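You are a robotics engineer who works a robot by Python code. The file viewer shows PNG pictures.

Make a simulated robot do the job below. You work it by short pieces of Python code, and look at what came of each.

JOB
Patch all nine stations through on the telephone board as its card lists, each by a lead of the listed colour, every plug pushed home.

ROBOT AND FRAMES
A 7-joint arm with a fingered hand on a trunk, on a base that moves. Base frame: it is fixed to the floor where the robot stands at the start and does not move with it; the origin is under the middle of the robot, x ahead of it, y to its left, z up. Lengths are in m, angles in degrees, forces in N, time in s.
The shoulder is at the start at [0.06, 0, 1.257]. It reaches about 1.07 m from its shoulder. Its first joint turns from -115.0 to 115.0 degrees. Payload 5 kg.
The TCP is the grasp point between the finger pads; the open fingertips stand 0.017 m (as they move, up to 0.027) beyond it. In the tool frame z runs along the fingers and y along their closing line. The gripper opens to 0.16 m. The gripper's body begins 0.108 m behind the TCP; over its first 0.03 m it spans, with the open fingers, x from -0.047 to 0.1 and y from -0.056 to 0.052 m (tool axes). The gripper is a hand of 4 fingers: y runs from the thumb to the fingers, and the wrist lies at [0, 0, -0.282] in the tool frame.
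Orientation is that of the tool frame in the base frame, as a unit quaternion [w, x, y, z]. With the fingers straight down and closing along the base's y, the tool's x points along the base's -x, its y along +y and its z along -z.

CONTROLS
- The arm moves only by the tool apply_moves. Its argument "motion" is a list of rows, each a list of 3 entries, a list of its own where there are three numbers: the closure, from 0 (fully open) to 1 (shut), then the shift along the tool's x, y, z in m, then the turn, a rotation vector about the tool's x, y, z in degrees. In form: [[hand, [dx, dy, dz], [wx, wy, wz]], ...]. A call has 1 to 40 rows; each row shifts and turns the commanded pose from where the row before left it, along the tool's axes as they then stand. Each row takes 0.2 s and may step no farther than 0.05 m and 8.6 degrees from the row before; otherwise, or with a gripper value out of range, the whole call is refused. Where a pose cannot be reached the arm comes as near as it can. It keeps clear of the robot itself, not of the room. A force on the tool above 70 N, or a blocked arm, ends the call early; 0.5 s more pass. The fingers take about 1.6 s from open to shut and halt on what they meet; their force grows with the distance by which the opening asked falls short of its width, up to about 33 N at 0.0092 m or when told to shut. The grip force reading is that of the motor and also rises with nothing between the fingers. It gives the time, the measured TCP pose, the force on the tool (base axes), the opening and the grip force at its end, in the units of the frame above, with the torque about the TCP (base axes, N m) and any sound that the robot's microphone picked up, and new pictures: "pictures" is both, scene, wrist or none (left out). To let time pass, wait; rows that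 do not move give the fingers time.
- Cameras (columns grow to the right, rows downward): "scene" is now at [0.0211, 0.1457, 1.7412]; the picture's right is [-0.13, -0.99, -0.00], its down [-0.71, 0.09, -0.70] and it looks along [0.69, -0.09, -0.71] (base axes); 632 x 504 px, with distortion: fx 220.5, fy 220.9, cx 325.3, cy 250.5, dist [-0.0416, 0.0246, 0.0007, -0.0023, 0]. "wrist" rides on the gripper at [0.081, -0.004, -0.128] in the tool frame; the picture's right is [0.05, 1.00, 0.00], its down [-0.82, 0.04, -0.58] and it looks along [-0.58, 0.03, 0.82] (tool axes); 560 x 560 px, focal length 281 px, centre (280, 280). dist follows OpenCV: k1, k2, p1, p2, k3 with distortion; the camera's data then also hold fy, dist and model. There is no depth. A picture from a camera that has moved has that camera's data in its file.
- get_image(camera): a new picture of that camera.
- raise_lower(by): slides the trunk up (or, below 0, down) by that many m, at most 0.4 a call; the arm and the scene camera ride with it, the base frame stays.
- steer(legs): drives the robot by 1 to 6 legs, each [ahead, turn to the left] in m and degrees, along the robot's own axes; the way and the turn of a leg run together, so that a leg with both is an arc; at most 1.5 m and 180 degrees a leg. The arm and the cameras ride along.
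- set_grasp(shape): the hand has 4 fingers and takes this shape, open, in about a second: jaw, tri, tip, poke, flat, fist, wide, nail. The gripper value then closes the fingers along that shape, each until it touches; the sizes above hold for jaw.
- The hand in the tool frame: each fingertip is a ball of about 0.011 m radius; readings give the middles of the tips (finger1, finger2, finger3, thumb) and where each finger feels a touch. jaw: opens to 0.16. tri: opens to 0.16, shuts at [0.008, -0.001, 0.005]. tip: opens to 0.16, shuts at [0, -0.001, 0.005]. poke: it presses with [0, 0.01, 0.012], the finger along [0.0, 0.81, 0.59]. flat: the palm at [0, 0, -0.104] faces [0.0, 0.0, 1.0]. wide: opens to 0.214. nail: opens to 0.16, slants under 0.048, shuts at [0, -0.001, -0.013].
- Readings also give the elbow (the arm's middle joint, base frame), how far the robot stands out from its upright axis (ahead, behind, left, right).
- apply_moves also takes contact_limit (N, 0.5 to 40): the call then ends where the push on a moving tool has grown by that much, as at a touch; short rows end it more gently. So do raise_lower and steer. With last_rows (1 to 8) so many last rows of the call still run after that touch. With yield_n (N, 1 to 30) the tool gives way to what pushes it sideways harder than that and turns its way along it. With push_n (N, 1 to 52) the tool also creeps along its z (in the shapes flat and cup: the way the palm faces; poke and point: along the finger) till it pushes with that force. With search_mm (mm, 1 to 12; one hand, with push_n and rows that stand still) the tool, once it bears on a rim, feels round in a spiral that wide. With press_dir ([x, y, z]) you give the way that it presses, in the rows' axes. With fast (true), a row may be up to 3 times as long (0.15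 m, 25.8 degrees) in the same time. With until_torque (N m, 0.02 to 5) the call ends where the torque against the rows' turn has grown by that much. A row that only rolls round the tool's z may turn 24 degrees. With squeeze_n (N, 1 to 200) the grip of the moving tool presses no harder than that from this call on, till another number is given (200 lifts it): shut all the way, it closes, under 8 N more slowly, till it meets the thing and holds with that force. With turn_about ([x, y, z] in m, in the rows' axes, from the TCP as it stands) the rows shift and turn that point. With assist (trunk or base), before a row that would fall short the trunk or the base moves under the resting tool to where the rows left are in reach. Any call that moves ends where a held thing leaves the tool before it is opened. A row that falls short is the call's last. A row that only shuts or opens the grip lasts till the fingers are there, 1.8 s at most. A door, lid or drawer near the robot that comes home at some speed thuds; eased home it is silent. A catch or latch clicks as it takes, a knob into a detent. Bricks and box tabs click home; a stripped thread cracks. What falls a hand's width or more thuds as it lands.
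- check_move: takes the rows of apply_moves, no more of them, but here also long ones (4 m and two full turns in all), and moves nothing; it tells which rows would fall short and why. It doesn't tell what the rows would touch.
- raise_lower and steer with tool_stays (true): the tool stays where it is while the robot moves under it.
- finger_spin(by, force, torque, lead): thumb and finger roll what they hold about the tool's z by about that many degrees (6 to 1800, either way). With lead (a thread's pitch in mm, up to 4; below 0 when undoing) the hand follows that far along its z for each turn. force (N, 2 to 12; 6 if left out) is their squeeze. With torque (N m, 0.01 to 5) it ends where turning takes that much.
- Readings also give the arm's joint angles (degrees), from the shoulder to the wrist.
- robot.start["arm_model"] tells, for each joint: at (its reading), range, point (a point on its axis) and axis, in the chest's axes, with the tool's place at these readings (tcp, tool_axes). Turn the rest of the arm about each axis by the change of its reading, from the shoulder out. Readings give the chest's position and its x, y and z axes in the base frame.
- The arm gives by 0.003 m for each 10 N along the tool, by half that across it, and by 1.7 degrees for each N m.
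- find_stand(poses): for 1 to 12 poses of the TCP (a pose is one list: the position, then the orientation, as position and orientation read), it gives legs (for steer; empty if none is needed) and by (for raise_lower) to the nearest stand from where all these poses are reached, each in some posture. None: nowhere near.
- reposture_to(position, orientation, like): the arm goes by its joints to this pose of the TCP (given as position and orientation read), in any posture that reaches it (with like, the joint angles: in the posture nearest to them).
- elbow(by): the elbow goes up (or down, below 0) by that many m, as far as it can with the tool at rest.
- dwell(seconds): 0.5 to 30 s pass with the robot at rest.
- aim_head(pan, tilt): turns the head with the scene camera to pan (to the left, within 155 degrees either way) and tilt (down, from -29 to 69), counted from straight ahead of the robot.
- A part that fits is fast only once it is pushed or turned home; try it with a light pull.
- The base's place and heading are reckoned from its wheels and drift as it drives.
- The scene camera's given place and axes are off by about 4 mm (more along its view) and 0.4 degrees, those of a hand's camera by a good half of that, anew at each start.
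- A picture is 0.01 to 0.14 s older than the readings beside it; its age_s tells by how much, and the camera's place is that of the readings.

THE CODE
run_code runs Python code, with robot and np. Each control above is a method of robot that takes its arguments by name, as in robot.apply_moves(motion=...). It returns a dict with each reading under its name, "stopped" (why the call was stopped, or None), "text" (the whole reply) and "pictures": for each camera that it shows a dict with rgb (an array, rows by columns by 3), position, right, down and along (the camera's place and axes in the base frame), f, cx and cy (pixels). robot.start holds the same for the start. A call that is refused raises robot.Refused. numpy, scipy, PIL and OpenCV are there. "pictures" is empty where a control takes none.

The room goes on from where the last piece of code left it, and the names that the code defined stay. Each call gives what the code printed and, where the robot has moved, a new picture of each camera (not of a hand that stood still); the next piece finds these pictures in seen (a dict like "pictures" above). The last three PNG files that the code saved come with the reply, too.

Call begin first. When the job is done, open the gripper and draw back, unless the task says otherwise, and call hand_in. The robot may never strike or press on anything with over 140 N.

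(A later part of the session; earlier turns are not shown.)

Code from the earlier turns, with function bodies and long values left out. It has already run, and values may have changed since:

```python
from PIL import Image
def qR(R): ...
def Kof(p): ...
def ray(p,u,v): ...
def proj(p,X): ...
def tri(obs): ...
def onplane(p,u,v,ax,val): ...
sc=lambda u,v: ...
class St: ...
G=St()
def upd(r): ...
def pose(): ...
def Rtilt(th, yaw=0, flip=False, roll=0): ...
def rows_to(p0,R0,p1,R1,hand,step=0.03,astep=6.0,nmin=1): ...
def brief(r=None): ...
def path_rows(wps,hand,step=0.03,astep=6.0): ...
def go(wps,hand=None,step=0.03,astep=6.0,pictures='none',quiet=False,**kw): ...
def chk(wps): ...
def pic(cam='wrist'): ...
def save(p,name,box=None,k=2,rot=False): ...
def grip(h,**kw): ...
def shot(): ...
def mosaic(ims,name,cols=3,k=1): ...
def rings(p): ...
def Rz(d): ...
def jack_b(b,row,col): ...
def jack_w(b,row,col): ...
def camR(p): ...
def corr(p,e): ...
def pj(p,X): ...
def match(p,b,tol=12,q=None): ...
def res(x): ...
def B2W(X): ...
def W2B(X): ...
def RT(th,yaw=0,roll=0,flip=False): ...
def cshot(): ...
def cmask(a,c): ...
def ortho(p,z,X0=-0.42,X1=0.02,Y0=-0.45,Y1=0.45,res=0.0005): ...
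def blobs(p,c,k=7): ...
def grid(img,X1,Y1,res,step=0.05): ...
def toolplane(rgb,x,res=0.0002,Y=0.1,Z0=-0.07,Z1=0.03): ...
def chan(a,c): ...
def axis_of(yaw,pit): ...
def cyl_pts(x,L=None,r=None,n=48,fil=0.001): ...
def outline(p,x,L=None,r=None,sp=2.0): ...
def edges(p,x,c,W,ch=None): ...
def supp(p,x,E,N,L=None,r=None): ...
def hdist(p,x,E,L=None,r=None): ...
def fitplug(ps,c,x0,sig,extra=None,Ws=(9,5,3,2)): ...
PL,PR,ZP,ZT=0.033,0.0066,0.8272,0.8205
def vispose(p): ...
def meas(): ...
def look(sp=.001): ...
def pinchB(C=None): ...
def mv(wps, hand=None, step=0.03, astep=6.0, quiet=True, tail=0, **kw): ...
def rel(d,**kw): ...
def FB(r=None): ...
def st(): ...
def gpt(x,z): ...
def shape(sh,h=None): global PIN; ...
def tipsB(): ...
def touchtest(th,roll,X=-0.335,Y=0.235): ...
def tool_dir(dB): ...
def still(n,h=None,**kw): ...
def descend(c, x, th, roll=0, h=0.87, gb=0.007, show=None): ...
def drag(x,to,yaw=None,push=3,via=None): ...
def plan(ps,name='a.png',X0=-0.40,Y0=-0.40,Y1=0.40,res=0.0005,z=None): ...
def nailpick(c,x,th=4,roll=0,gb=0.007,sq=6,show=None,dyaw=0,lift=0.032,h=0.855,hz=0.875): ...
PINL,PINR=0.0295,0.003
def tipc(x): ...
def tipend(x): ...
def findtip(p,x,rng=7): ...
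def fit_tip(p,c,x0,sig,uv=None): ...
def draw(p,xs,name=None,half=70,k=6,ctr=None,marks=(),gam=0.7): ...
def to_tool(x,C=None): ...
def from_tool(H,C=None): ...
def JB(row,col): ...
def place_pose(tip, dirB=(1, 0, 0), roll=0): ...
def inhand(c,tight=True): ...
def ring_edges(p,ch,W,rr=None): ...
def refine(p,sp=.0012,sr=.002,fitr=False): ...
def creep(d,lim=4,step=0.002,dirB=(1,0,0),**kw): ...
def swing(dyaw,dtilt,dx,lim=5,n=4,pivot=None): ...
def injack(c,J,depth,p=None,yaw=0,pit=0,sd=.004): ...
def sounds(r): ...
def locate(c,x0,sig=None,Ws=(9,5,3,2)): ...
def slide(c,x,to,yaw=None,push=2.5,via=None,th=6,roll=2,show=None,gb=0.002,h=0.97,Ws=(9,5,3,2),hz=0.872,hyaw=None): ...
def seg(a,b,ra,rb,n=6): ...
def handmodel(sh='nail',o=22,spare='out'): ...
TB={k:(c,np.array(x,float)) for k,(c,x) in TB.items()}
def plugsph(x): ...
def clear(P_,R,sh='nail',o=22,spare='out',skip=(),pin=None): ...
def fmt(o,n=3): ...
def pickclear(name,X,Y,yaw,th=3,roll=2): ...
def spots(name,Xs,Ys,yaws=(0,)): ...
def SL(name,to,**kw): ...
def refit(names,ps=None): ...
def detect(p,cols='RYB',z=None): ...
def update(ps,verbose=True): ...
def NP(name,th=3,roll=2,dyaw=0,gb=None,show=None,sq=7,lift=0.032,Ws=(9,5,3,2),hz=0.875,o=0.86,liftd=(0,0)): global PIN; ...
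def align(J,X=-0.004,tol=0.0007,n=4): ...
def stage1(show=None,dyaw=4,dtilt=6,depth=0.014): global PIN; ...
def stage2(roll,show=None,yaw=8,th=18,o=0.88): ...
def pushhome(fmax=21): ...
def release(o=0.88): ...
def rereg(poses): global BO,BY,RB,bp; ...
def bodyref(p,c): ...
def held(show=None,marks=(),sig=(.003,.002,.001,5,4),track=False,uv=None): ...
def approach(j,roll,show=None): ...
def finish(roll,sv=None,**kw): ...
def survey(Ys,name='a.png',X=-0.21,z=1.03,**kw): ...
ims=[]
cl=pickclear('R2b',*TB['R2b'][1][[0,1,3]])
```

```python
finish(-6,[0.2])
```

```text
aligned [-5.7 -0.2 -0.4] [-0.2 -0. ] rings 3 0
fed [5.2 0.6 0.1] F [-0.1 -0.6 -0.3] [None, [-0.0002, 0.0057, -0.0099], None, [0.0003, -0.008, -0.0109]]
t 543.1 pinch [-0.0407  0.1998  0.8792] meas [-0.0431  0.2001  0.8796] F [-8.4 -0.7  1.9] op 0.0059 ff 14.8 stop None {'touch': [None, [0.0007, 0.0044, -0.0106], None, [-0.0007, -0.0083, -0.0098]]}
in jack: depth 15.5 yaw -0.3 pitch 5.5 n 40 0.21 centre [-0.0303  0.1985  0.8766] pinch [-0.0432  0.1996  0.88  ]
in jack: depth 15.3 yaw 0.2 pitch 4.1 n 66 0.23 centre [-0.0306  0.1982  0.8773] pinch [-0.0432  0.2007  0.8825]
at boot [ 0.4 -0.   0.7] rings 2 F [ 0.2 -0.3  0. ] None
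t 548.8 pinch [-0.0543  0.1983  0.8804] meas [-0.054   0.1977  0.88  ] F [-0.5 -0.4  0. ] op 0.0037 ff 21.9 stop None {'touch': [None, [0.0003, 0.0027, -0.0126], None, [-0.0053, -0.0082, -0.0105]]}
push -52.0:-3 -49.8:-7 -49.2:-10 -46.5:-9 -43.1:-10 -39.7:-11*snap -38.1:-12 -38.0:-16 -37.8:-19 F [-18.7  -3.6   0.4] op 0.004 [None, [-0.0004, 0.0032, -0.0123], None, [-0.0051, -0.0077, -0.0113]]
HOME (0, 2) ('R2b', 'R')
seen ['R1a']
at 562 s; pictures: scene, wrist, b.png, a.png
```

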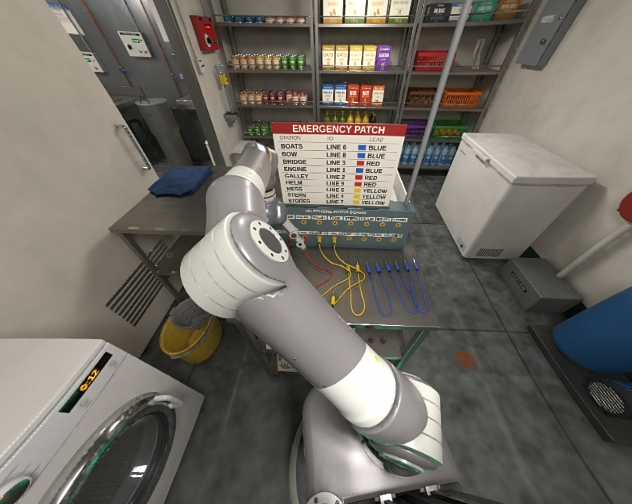

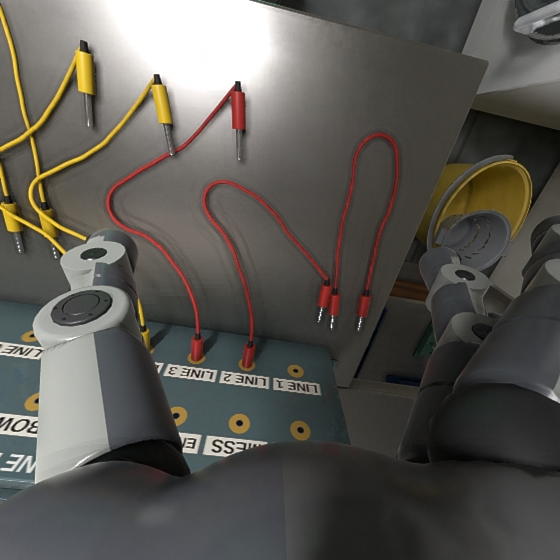

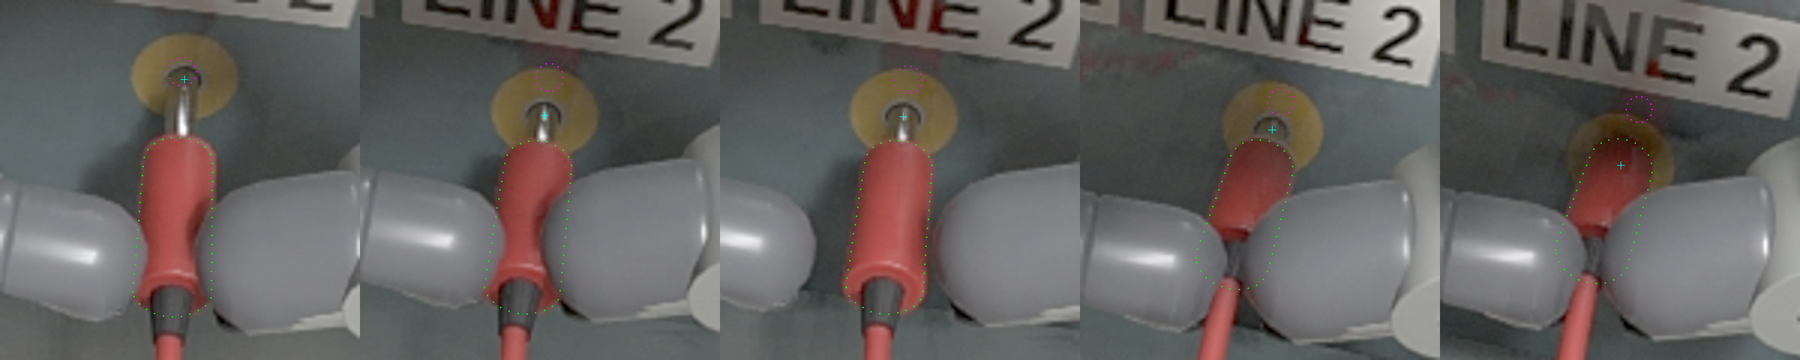

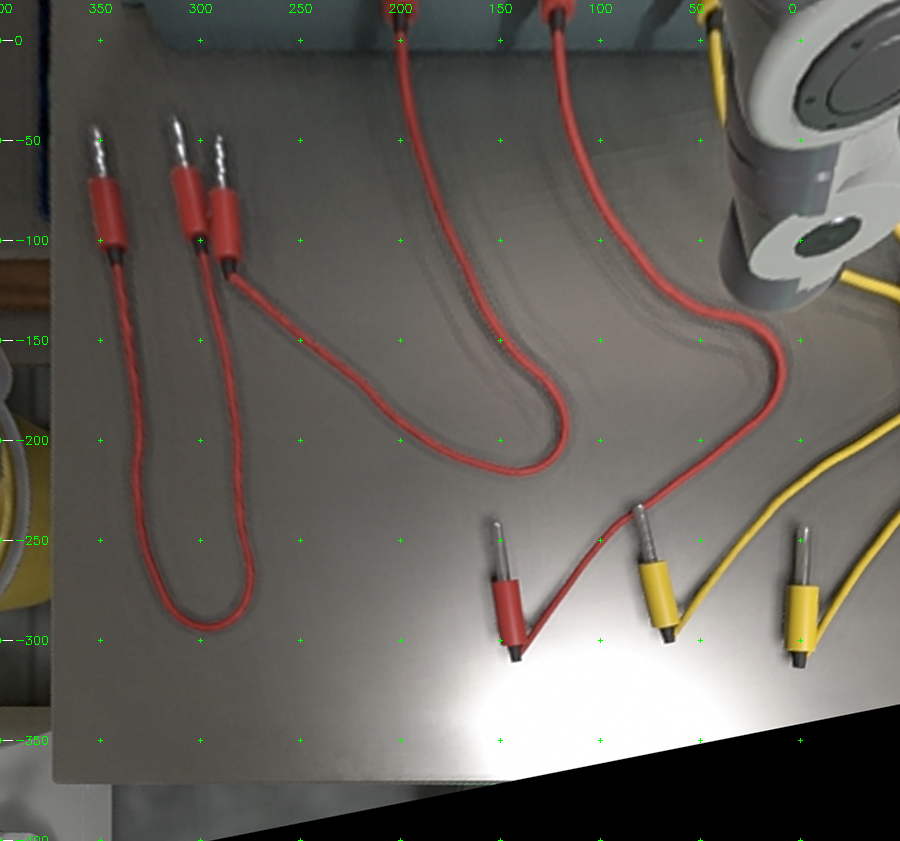

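```python
def injack(c,J,depth,p=None,yaw=0,pit=0,sd=.004,sp=5):
    p=p or G.p
    a=axis_of(yaw,pit);x0=np.r_[J+a*(depth-PINL-PL/2),yaw,pit]
    def ex(x):
        a=axis_of(x[3],x[4]);q=x[:3]+a*(0-x[0])/a[0];return np.r_[(q-J)[1:]/0.0002,x[4]/0.3]
    x,i=fitplug(p,c,x0,[sd,.004,.004,2,5],extra=ex);G.fit=i
    print('in jack: depth %.1f yaw %.1f pitch %.1f'%(tipend(x)[0]*1000,x[3],x[4]),'n',i['n'],round(i['med'],2),'pinch',pinchB().round(4))
    return x
TB['R2a']=('R',np.array([-0.092,0.287,ZP,5,0]))
mv([([-0.13,0.28,0.93],RT(6,20))],hand=0.6)
ims=[]
SL('R2a',[-0.135,0.22],yaw=12,roll=10,gb=0.009,hyaw=22,Ws=(4,3,2),show=ims,via=[[-0.1,0.255]])
mosaic(ims,'b.png',cols=2)
survey([0.22]);update(G.sv)
print(fmt(pickclear('R2a',*TB['R2a'][1][[0,1,3]])))
```

```text
plug [-0.0945  0.2877  0.8272  4.6644  0.0319] 52 0.13 rings 1
t 570.5 pinch [-0.1058  0.2863  0.8421] meas [-0.1058  0.2863  0.8421] F [-0.1 -0.5  0.8] op 0.0048 ff 0.1 stop stopped in row 7: the force on the tool changed by as much as was asked; the commanded pose now lies on the row's line, as far along as the tool got {'touch': [None, None, None, [-0.0019, -0.0078, 0.0132]]}
t 574.8 pinch [-0.145   0.2194  0.8371] meas [-0.145   0.2194  0.8371] F [-1.2  0.9  2.3] op 0.0048 ff 0.1 stop None {'touch': [None, None, None, [0.0079, -0.0169, 0.0185]]}
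now [-0.135   0.22    0.8272 12.      0.    ] 0 9
seen ['R1a', 'Y2a']
[(18, 'f3', 'R1a'), (25, 'f3', 'R1a'), (26, 'f3', 'R1b')]
at 579 s; pictures: scene, wrist, b.png, a.png
```

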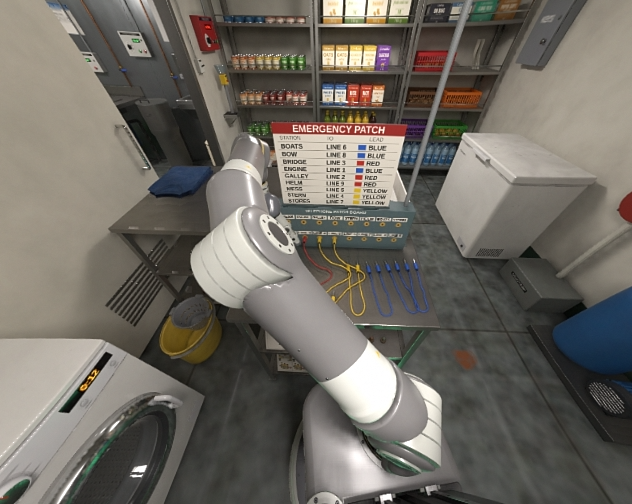

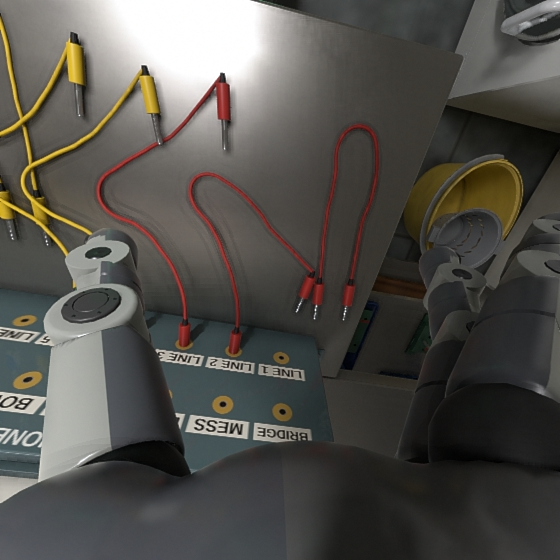

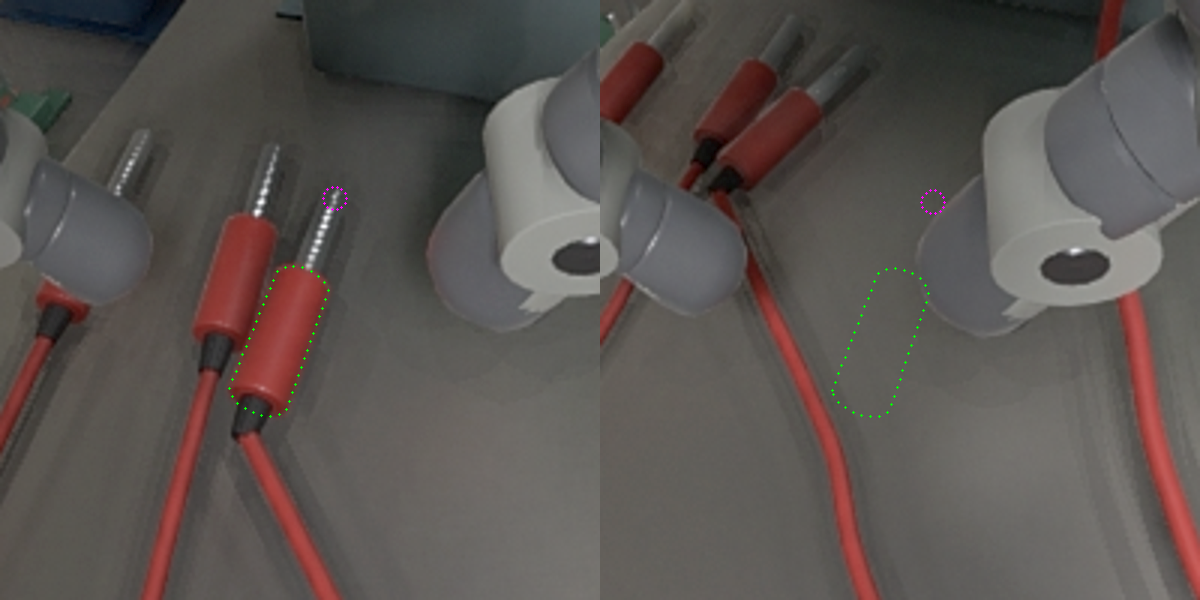

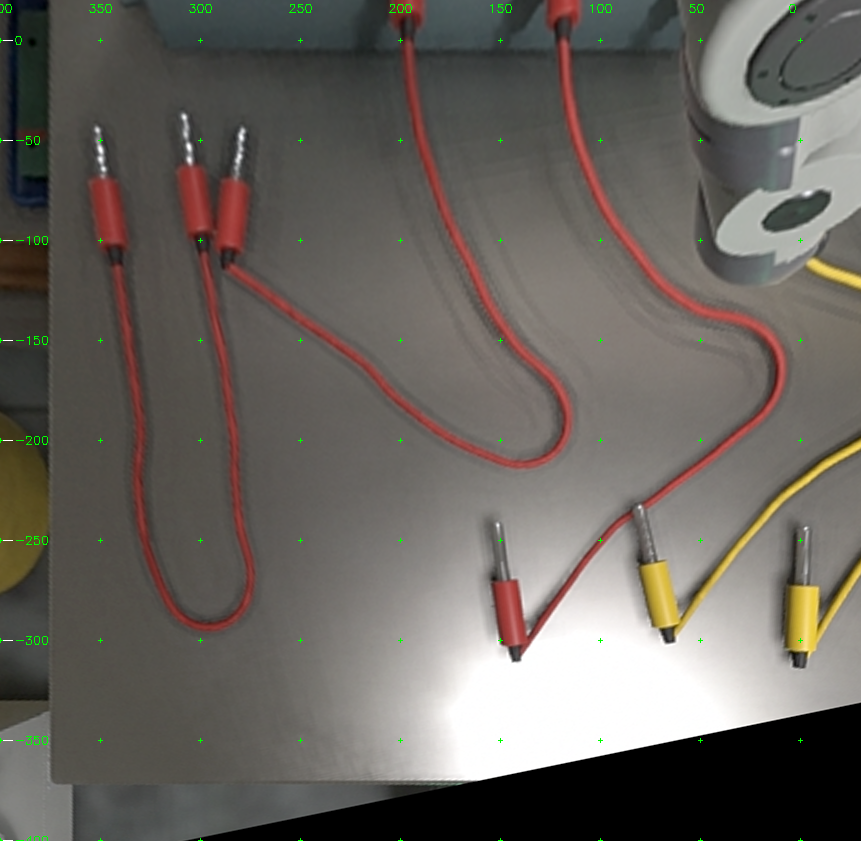

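```python
TB['R2a']=('R',np.array([-0.089,0.283,ZP,-5,0]));TB['R1b']=('R',np.array([-0.081,0.303,ZP,8,0]))
mv([([-0.12,0.28,0.93],RT(6,0))],hand=0.6)
ims=[]
SL('R2a',[-0.135,0.22],yaw=10,roll=1,gb=0.004,Ws=(4,3,2),show=ims,via=[[-0.092,0.255]],push=3)
mosaic(ims,'b.png',cols=2)
survey([0.22]);update(G.sv)
print(fmt(pickclear('R2a',*TB['R2a'][1][[0,1,3]])))
```

```text
plug [-0.089   0.2847  0.8272 -6.1441  0.0326] 56 0.24 rings 2
t 584.5 pinch [-0.0919  0.2851  0.8457] meas [-0.0919  0.2851  0.8457] F [-0.6 -0.   1.1] op 0.0057 ff 0.1 stop stopped in row 5: the force on the tool changed by as much as was asked; the commanded pose now lies on the row's line, as far along as the tool got {'touch': [None, [0.0056, 0.0131, 0.0167], None, None]}
OFF by [-0.0002  0.0002 -0.007 ]
t 588.8 pinch [-0.1395  0.2194  0.8389] meas [-0.1395  0.2194  0.8389] F [1.5 0.7 1.2] op 0.0059 ff 0.0 stop None {'touch': [None, [-0.0001, 0.0061, 0.0128], None, [-0.0005, -0.0048, 0.0108]]}
now [-0.135   0.22    0.8272 10.      0.    ] 0 9
seen ['R1a', 'R1b', 'Y2a']
[(14, 'f3', 'R1a'), (23, 'f3', 'R1a'), (24, 'f3', 'R1b')]
at 593 s; pictures: scene, wrist, b.png, a.png
```

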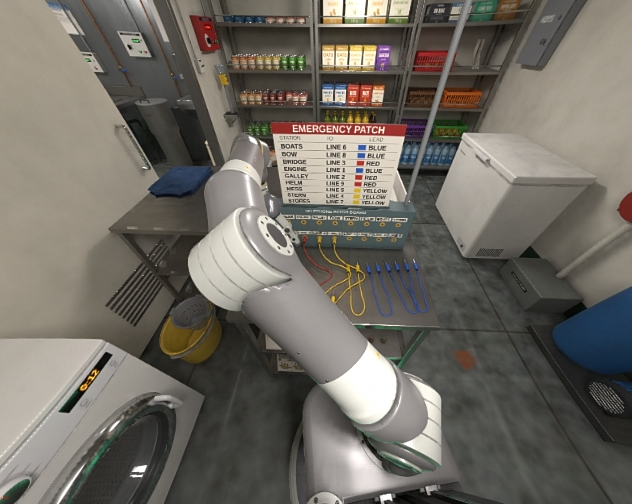

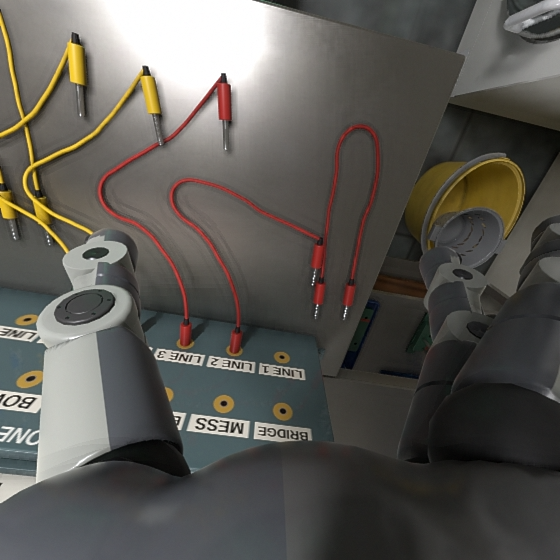

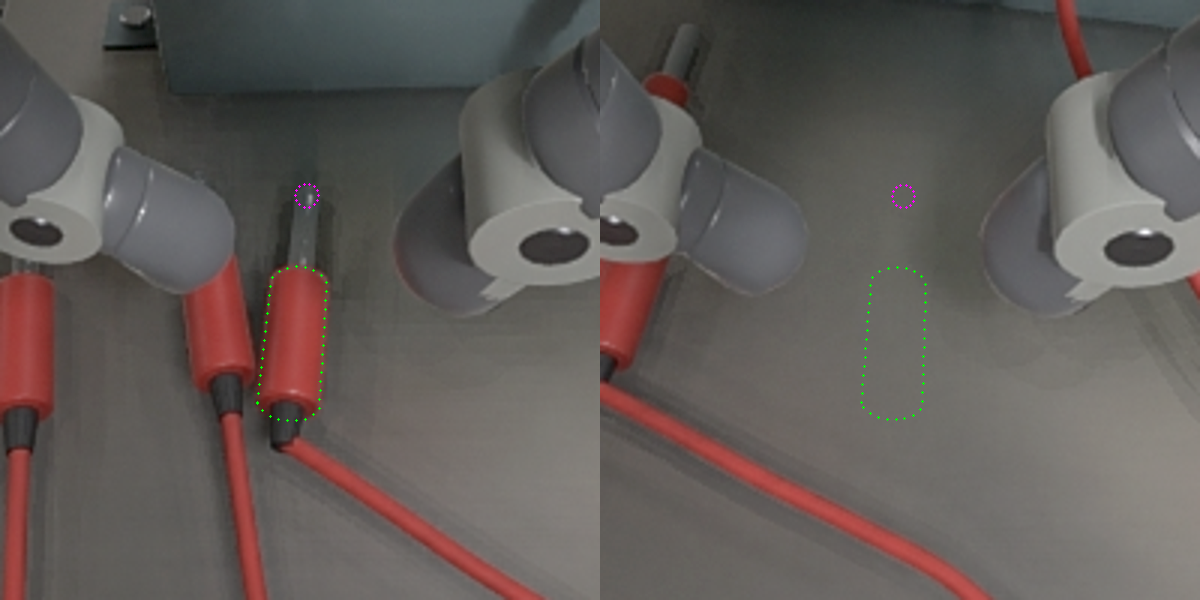

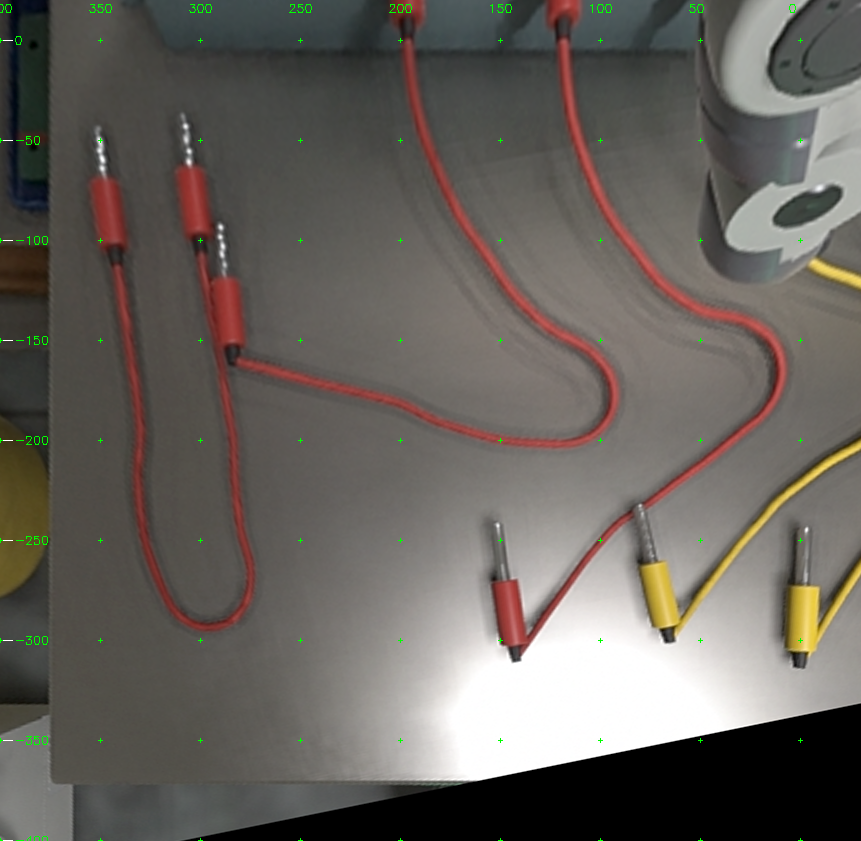

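```python
TB['R2a']=('R',np.array([-0.136,0.286,ZP,6,0]))
mv([([-0.15,0.28,0.93],RT(6,6))],hand=0.6)
ims=[]
SL('R2a',[-0.185,0.235],yaw=78,roll=2,gb=0.0,Ws=(4,3,2),show=ims,via=[[-0.145,0.265]],push=3)
mosaic(ims,'b.png',cols=2)
print(G.r['joint angles'])
print(fmt(pickclear('R2a',*TB['R2a'][1][[0,1,3]])))
```

```text
plug [-0.1374  0.2862  0.8272  5.8091 -0.0047] 43 0.13 rings 2
t 599.2 pinch [-0.1377  0.2865  0.839 ] meas [-0.1377  0.2865  0.839 ] F [0.1 0.  1.1] op 0.005 ff 0.1 stop stopped in row 8: the force on the tool changed by as much as was asked; the commanded pose now lies on the row's line, as far along as the tool got {'touch': [None, None, None, [0.001, -0.0064, 0.013]]}
t 606.5 pinch [-0.1874  0.2327  0.8382] meas [-0.1874  0.2327  0.8382] F [0.1 0.5 2.5] op 0.0064 ff 4.8 stop None {'touch': [None, [0.0015, 0.0038, 0.0115], None, [0.0001, -0.0061, 0.01]]}
t 607.6 pinch [-0.1884  0.2321  0.8457] meas [-0.1884  0.2321  0.8457] F [-0.3 -0.9  0.6] op 0.0056 ff 0.0 stop stopped in row 2: the held thing left the tool; the commanded pose is now the measured one {}
now [-0.1872  0.2346  0.8273 70.9392  0.0479] 59 0.21
[-61.3, 45.3, -53.1, 94.1, -112.2, -72.3, 34.9]
[(64, 'thumb', '(0, 2)'), (65, 'thumb', '(0, 2)'), (67, 'f1', 'R3a')]
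at 609 s; pictures: scene, wrist, b.png
```

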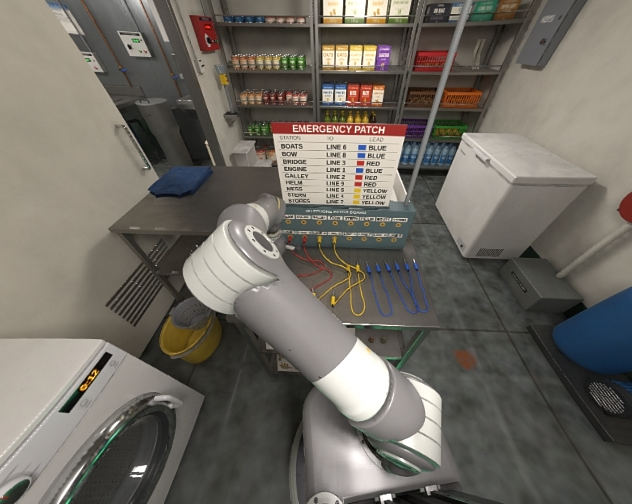

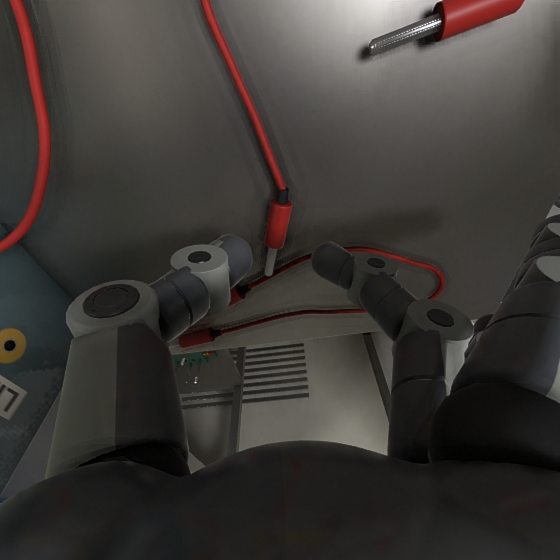

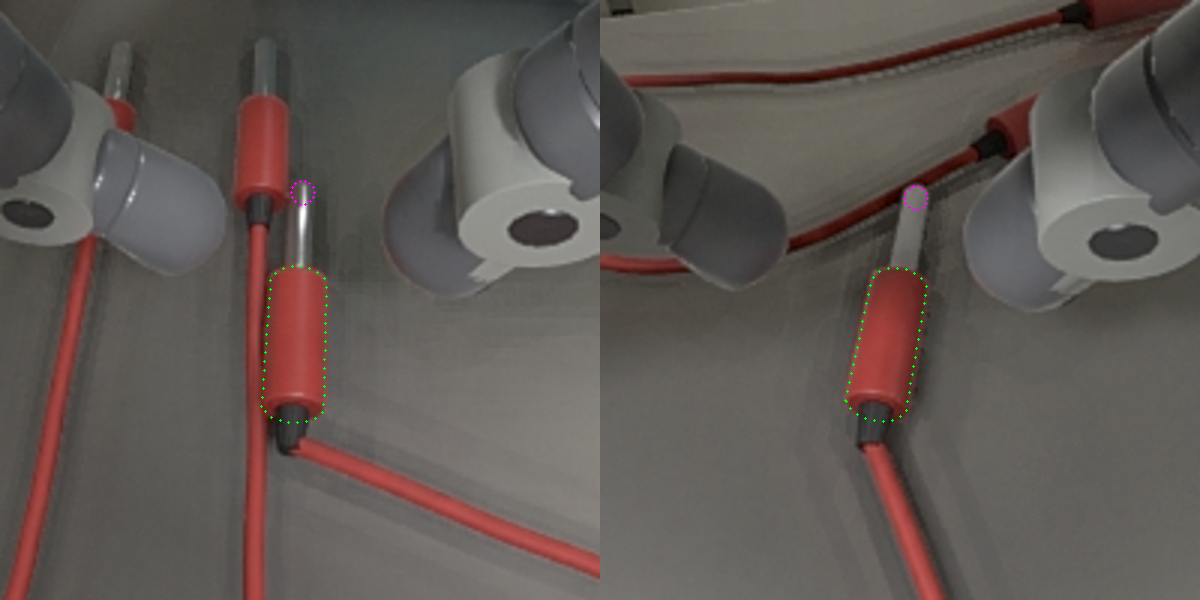

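```python
def up(z=0.925):
    if pinchB()[2]<z: rel([0,0,z-pinchB()[2]],step=0.025)
def carry(j,roll,X=-0.15,ims=None,step=0.018):
    J=JB(*j);P_,R=place_pose(J+[-0.026,0,0],roll=roll);P0=pinchB()
    mid=np.array([min(X,P0[0]+0.05),P0[1],max(J[2],0.93)])
    r=mv([(mid,None),(np.array([X,J[1],max(J[2],0.93)]),R)],step=step,astep=5)
    if r['stopped']: return False
    approach(j,roll,ims);return True
up();ims=[]
if NP('R2a',show=ims):
    held(ims);carry((1,4),-4,ims=ims)
print(G.r['joint angles'])
mosaic(ims,'a.png',cols=2)
```

```text
plug [-0.1879  0.2342  0.8273 71.1671  0.0899] 59 0.22 rings 0
t 616.7 pinch [-0.1894  0.2264  0.8308] meas [-0.1894  0.2264  0.8308] F [1.3 0.7 1.7] op 0.0222 ff 0.2 stop stopped in row 9: the force on the tool changed by as much as was asked; the commanded pose now lies on the row's line, as far along as the tool got {'touch': [None, None, None, [0.0003, -0.0237, -0.0022]]}
t 617.8 pinch [-0.1894  0.2274  0.8319] meas [-0.1894  0.2274  0.8319] F [-0.2  0.5  3.4] op 0.0223 ff 0.1 stop None {'touch': [None, None, None, [0.0013, -0.0229, -0.0013]]}
t 619.7 pinch [-0.1922  0.2273  0.8328] meas [-0.1922  0.2273  0.8328] F [-2.4  0.7  6.2] op 0.0081 ff 7.3 stop None {'touch': [[0.0309, 0.1103, 0.0043], [0.0002, 0.0056, -0.0098], None, [0.0, -0.0078, -0.0109]]}
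t 621.2 pinch [-0.1922  0.2273  0.8648] meas [-0.1908  0.2262  0.8608] F [0.2 0.  0.1] op 0.008 ff 6.7 stop None {'touch': [None, [0.0008, 0.0056, -0.0105], None, [0.0001, -0.0084, -0.0114]]}
in hand [-0.1876  0.2327  0.8582 71.1201 -0.7385] n 25 0.07 q 1.96 rings 1 H [-0.0083 -0.0031 -0.0082] [-0.998 -0.     0.065] op 0.008
OFF by [0.0059 0.0033 0.0003]
body shift px [-0.3 -0.  -0.4  0.3] n 48
tip [-0.0064  0.0662  0.9656] J [0.     0.0661 0.9646] rings 5 106
[-48.2, 50.7, -65.5, 80.1, -111.9, -87.6, 108.1]
at 629 s; pictures: scene, wrist, a.png
```

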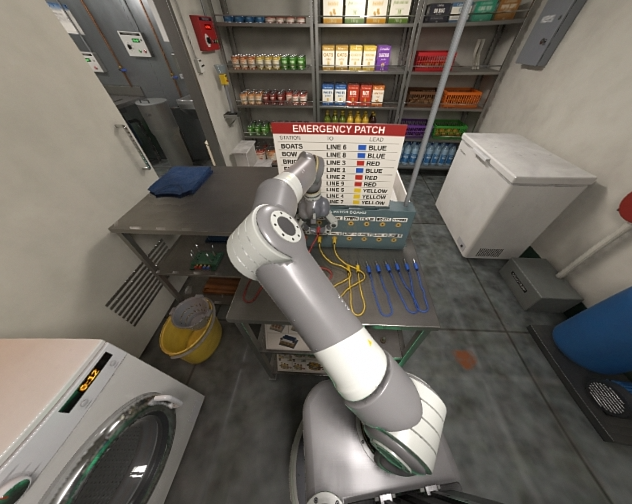

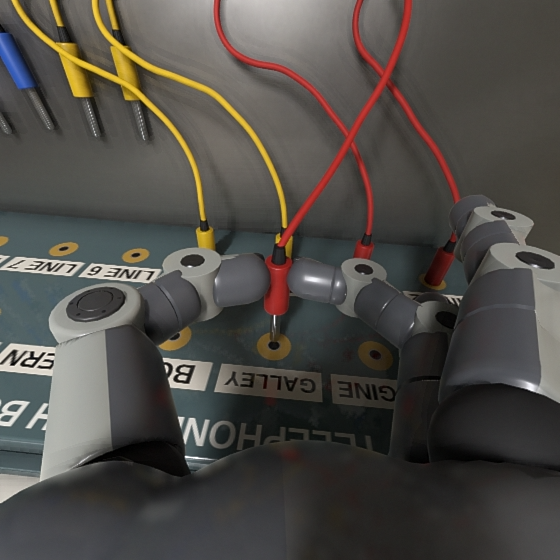

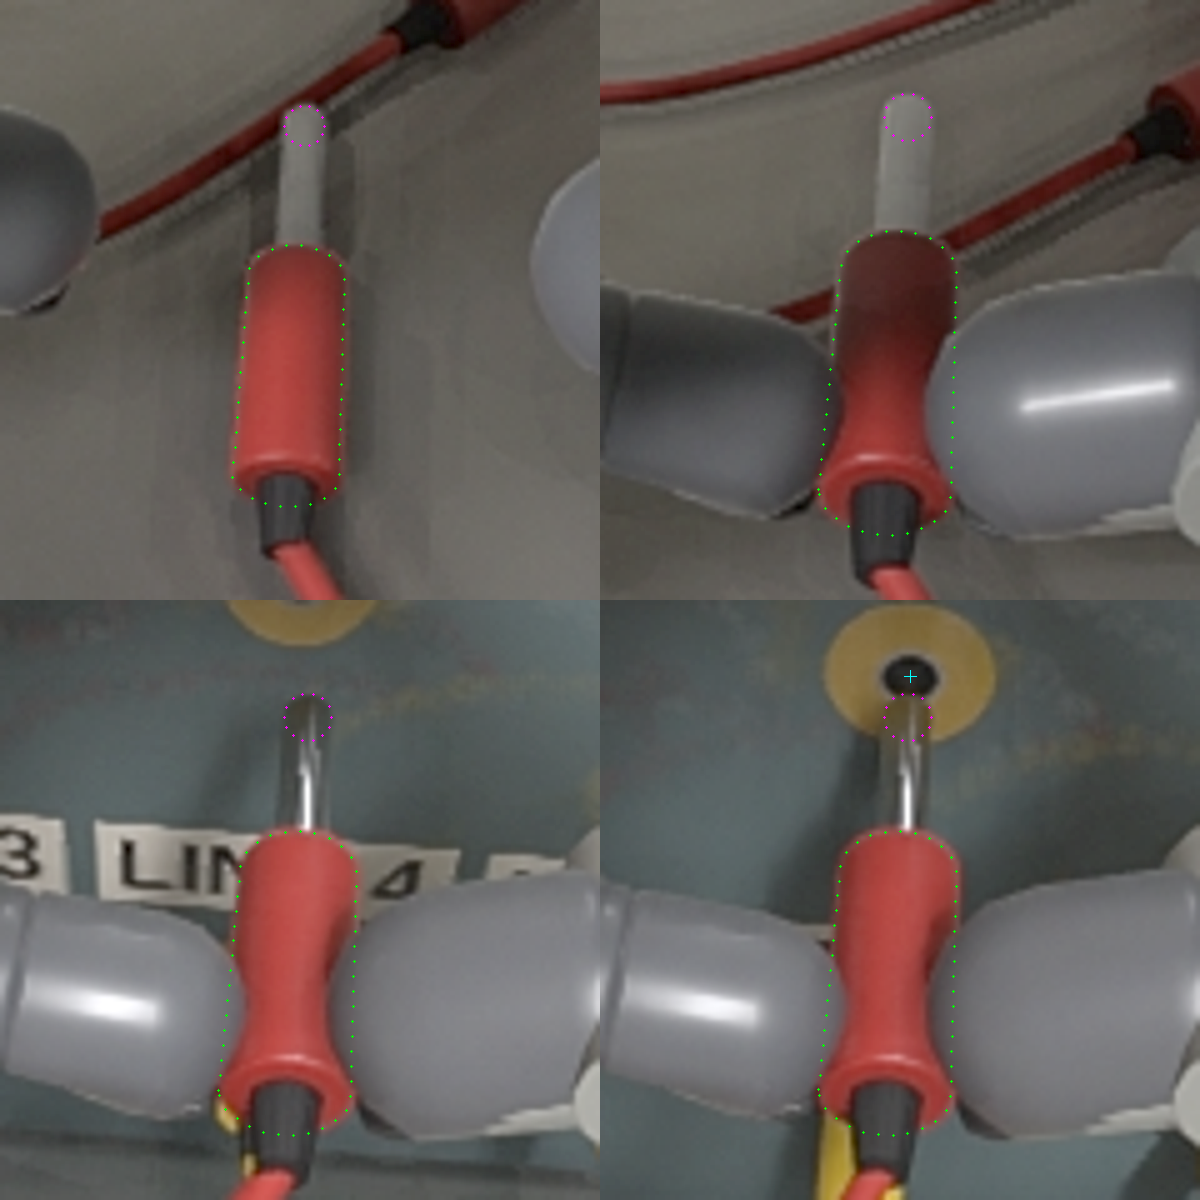

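```python
def retrack():
    # take over small sideways shifts of the body in the pinch
    p=G.p;b,i=bodyref(p,G.held[1]);du=(b-G.ref)[:,0]
    if i['n']<25 or np.abs(du).max()>4: print('retrack skipped',du,i['n']);return
    dy=du*np.array([0.147,0.166])/p['f'];c,a=G.H[0].copy(),G.H[1].copy()
    c[1]+=dy.mean();a[1]+=(dy[1]-dy[0])/PL*0.7;G.H=(c,a/np.linalg.norm(a));G.ref=b;print('retrack mm',(dy*1000).round(2))
retrack();Image.fromarray(draw(G.p,[from_tool(G.H)],half=60,k=5)).save('c.png')
finish(-4,[0.2])
```

```text
retrack mm [-0.1  -0.23]
aligned [-4.5  0.3 -0.3] [-0.1  0.1] rings 5 1
fed [ 6.  -0.1  0.2] F [ 0.3 -0.1  0.4] [None, [-0.0002, 0.006, -0.0102], None, [0.0005, -0.0085, -0.0112]]
t 634.8 pinch [-0.0383  0.0668  0.9648] meas [-0.0383  0.0669  0.966 ] F [-4.3 -0.9  0.3] op 0.0058 ff 15.0 stop None {'touch': [None, [0.0002, 0.0038, -0.0099], None, [0.0003, -0.0076, -0.01]]}
in jack: depth 15.3 yaw 1.1 pitch 0.0 n 43 0.32 pinch [-0.039   0.0665  0.9653]
in jack: depth 15.2 yaw 0.6 pitch 0.0 n 67 0.24 pinch [-0.0397  0.0679  0.9688]
at boot [-1.5  0.2  0.1] rings 8 F [ 0.6 -0.1  0.4] None
t 639.4 pinch [-0.0563  0.0663  0.965 ] meas [-0.0573  0.0665  0.9647] F [-0.3 -0.2  0.2] op 0.0015 ff 9.8 stop None {'touch': [None, [-0.0011, 0.0009, -0.0119], None, [-0.0031, -0.0051, -0.0131]]}
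push -55.0:-4 -52.3:-9 -50.7:-10 -46.7:-9 -44.1:-10 -40.3:-9*snap -39.9:-14 -40.5:-17 F [-17.1  -1.6   1.1] op 0.0008 [None, [0.0001, 0.0019, -0.0138], None, [-0.0041, -0.0061, -0.0127]]
HOME (1, 4) ('R2a', 'R')
R1b -> [-0.108  0.299 18.22 ]
seen ['R1a', 'R1b', 'Y3a', 'Y3b']
at 651 s; pictures: scene, wrist, c.png, b.png, a.png
```

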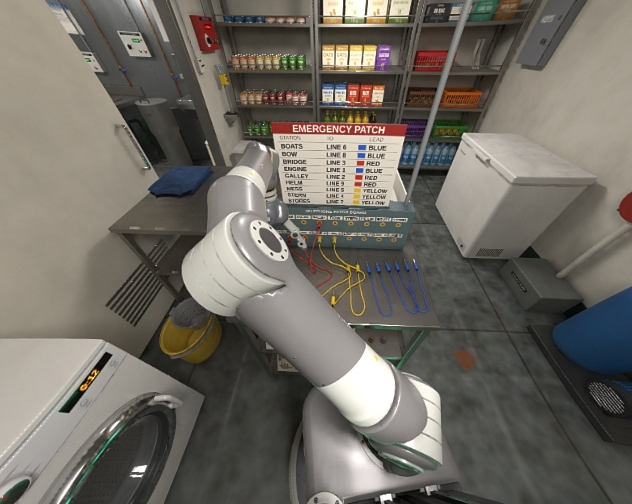

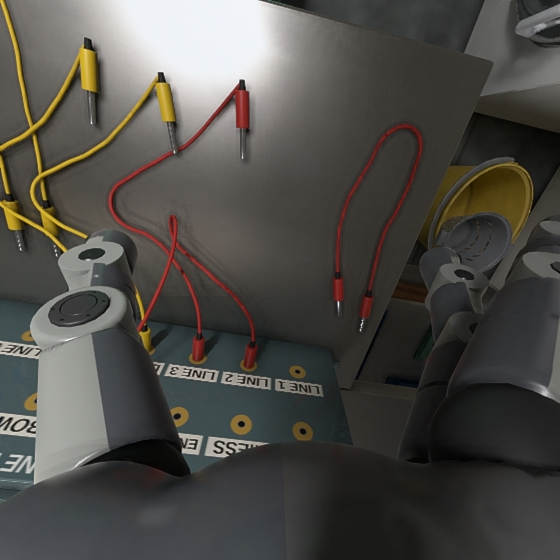

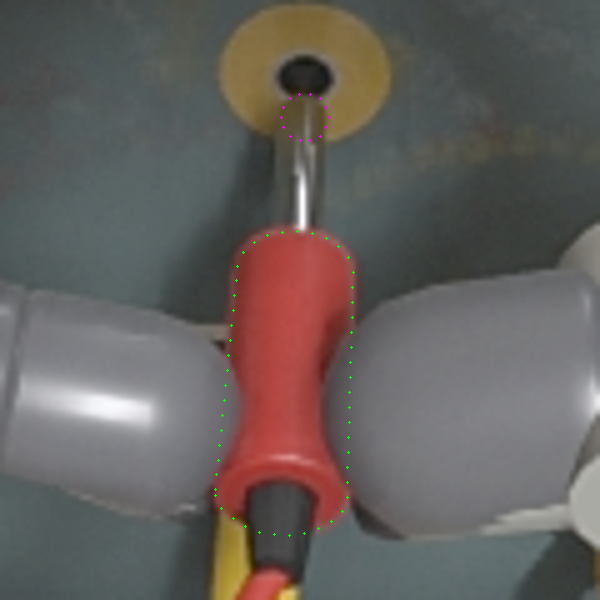

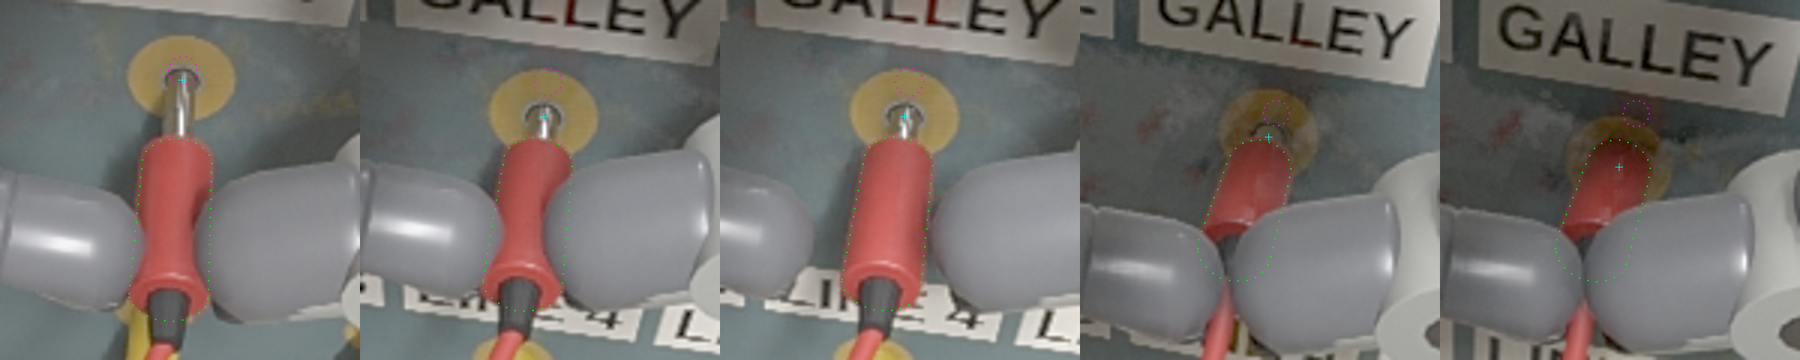

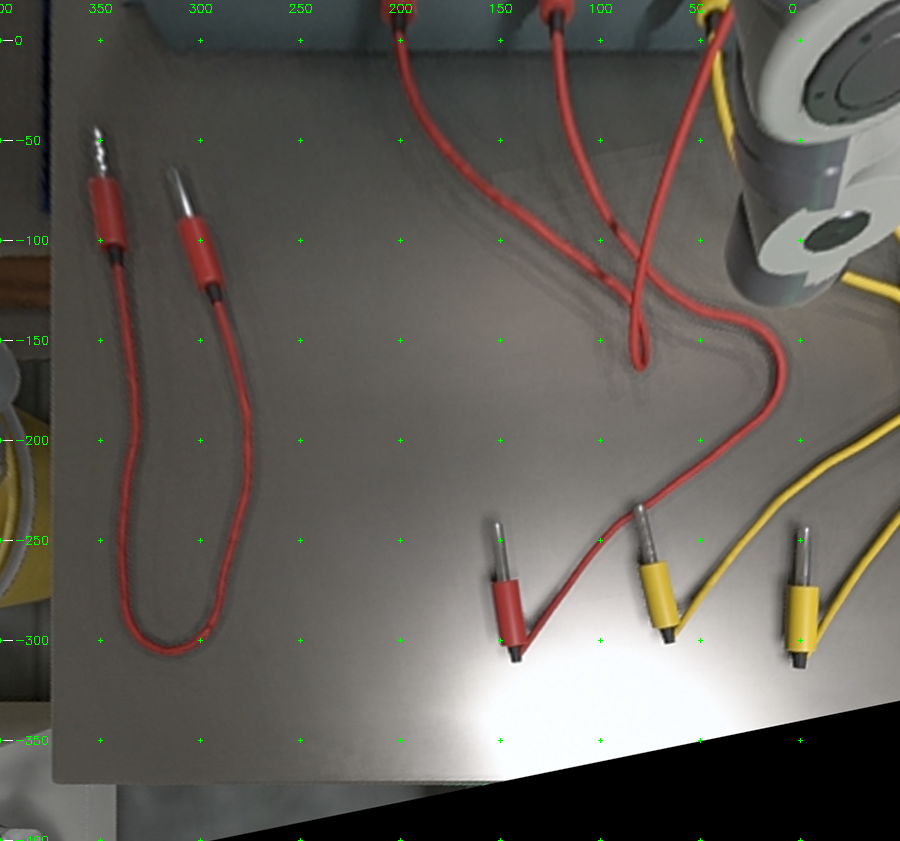

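```python
mv([([-0.22,0.0,1.06],RT(0))],step=0.04)
survey([-0.22]);update(G.sv)
mv([([-0.25,-0.30,0.90],RT(-5))],hand=0.0,step=0.03,tail=2);p=look();save(p,'b.png',box=(140,60,420,340),k=4,rot=True);print(G.r['joint angles'])
```

```text
seen ['B1a', 'B1b', 'B2a', 'B2b', 'B3a', 'B3b', 'Y1a', 'Y2a', 'Y3a', 'Y3b']
[-24.8, 39.0, -70.7, 116.2, -121.0, -71.4, 54.1]
at 657 s; pictures: scene, wrist, a.png, b.png
```

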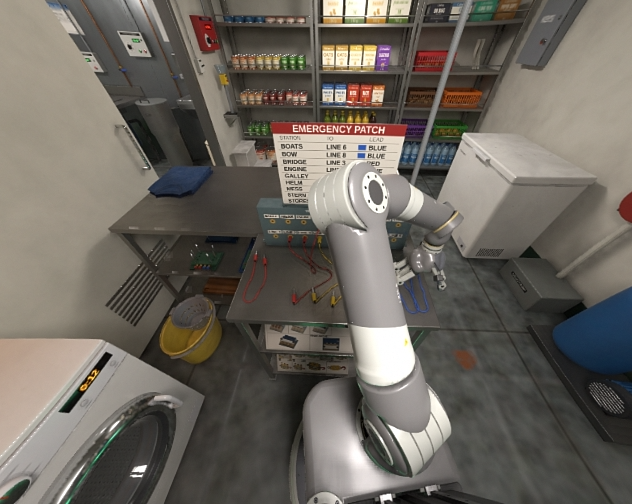

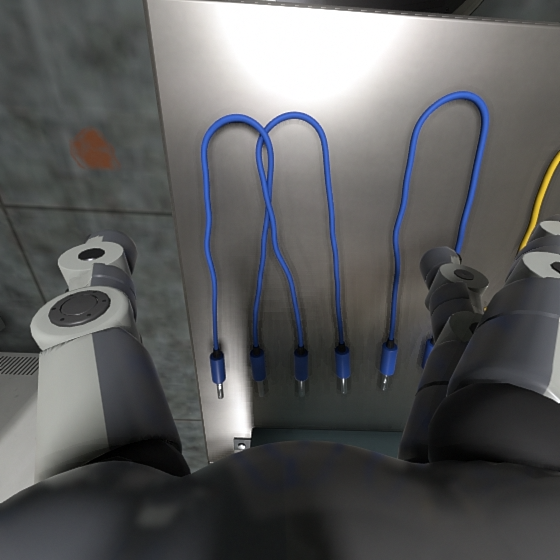

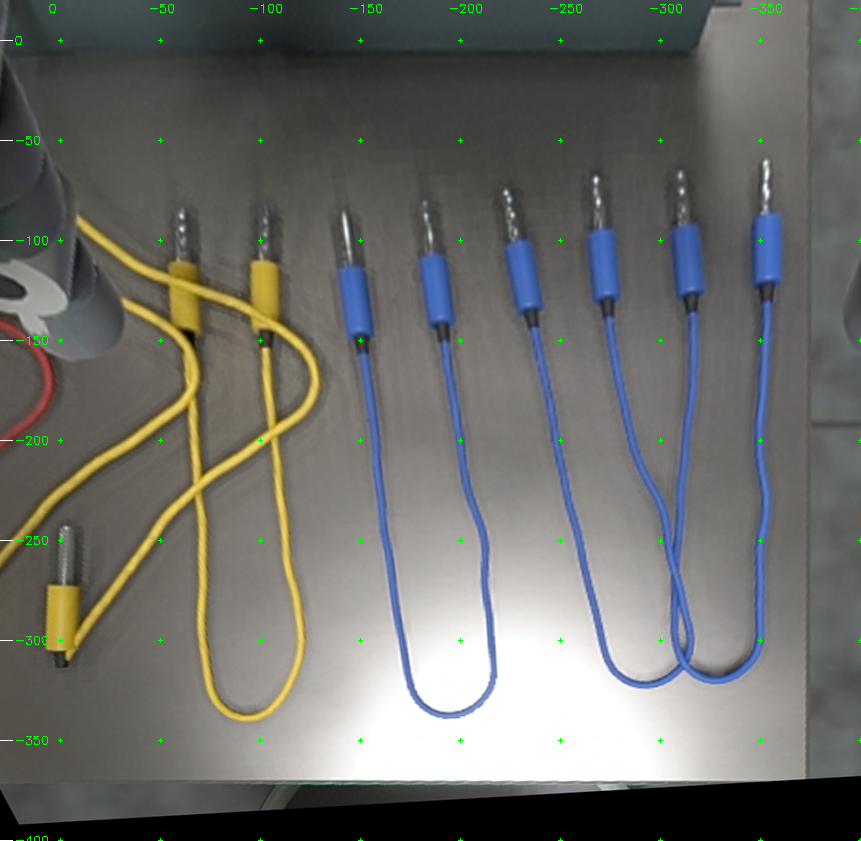

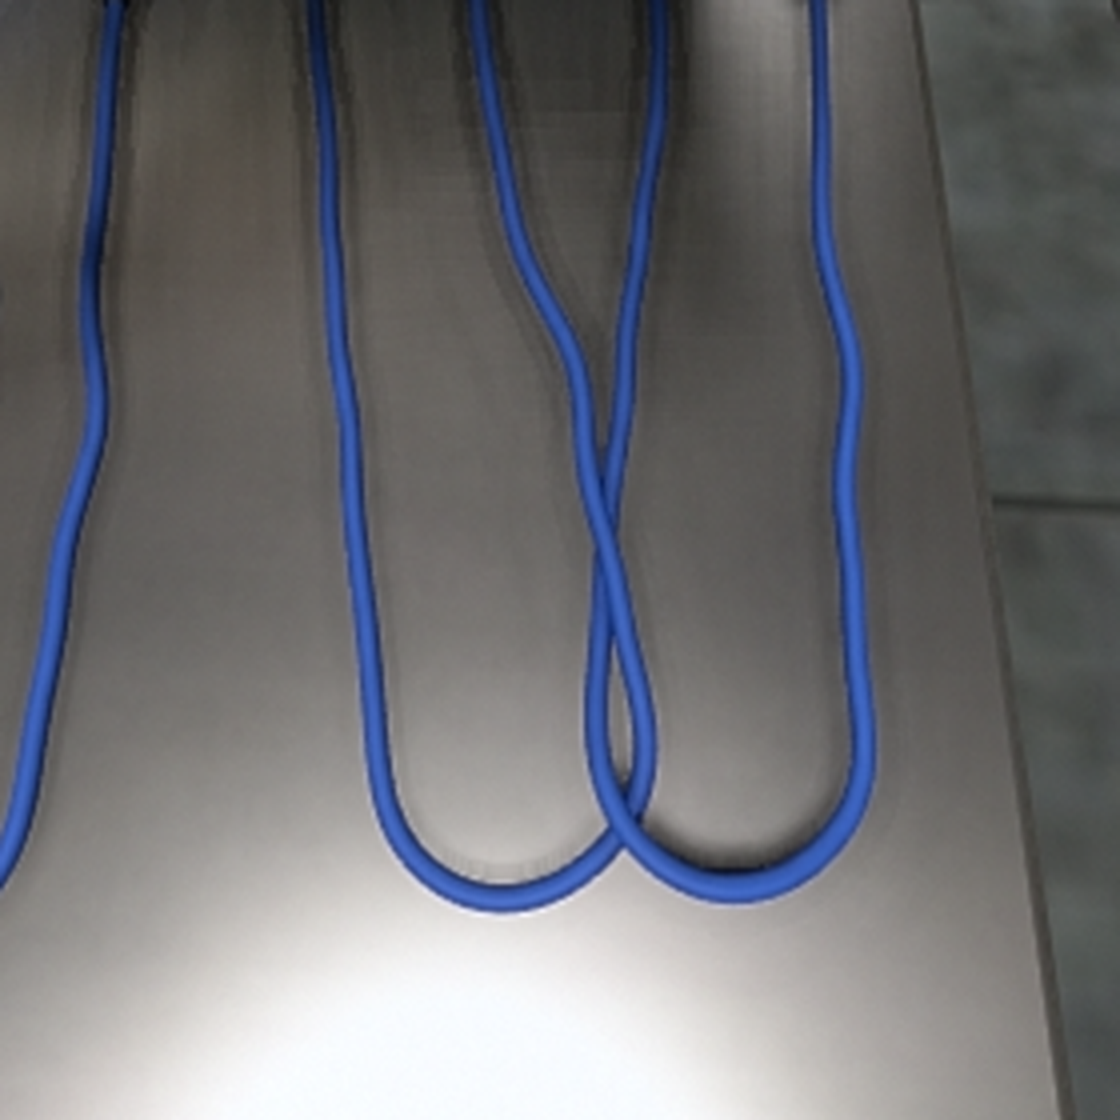

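```python
spots('B1b',[-0.055,-0.06,-0.065,-0.19,-0.21],np.arange(-0.15,-0.231,-0.008),(0,-6,6))
```

```text
yaw 0  Y: -150 -158 -166 -174 -182 -190 -198 -206 -214 -222 -230
   X  -55     6    4    1   -1   -3   -3   -2   -1   -3   -5   -5
   X  -60     6    4    0   -4   -4   -5   -6   -4   -4   -6   -7
   X  -65     3    3   -1   -5   -6   -7   -8   -6   -4   -6   -7
   X -190    14   12   13   10    7    6    8   12   10    7    6
   X -210    10   17   25   26   24   23   25   27   26   24   24
yaw -6  Y: -150 -158 -166 -174 -182 -190 -198 -206 -214 -222 -230
   X  -55     7    5    0   -3   -4   -4   -4   -3   -3   -6   -7
   X  -60     7    5    0   -5   -6   -7   -7   -6   -3   -6   -7
   X  -65     6    5    0   -5   -6   -7   -8   -7   -3   -5   -7
   X -190     9    8    9    3    0    0    3    9    3    0    0
   X -210     8   15   18   14   12   12   14   18   14   12   12
yaw 6  Y: -150 -158 -166 -174 -182 -190 -198 -206 -214 -222 -230
   X  -55     5    5    2   -2   -4   -2    0    1   -2   -4   -3
   X  -60     3    3    1   -4   -7   -4   -4   -2   -4   -7   -6
   X  -65     1    0   -1   -5   -8   -6   -8   -5   -4   -8   -7
   X -190    14   19   19   21   18   17   18   20   21   18   17
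   X -210    14   21   29   36   37   36   36   36   38   37   36
at 657 s; pictures: none, as the robot has not moved
```

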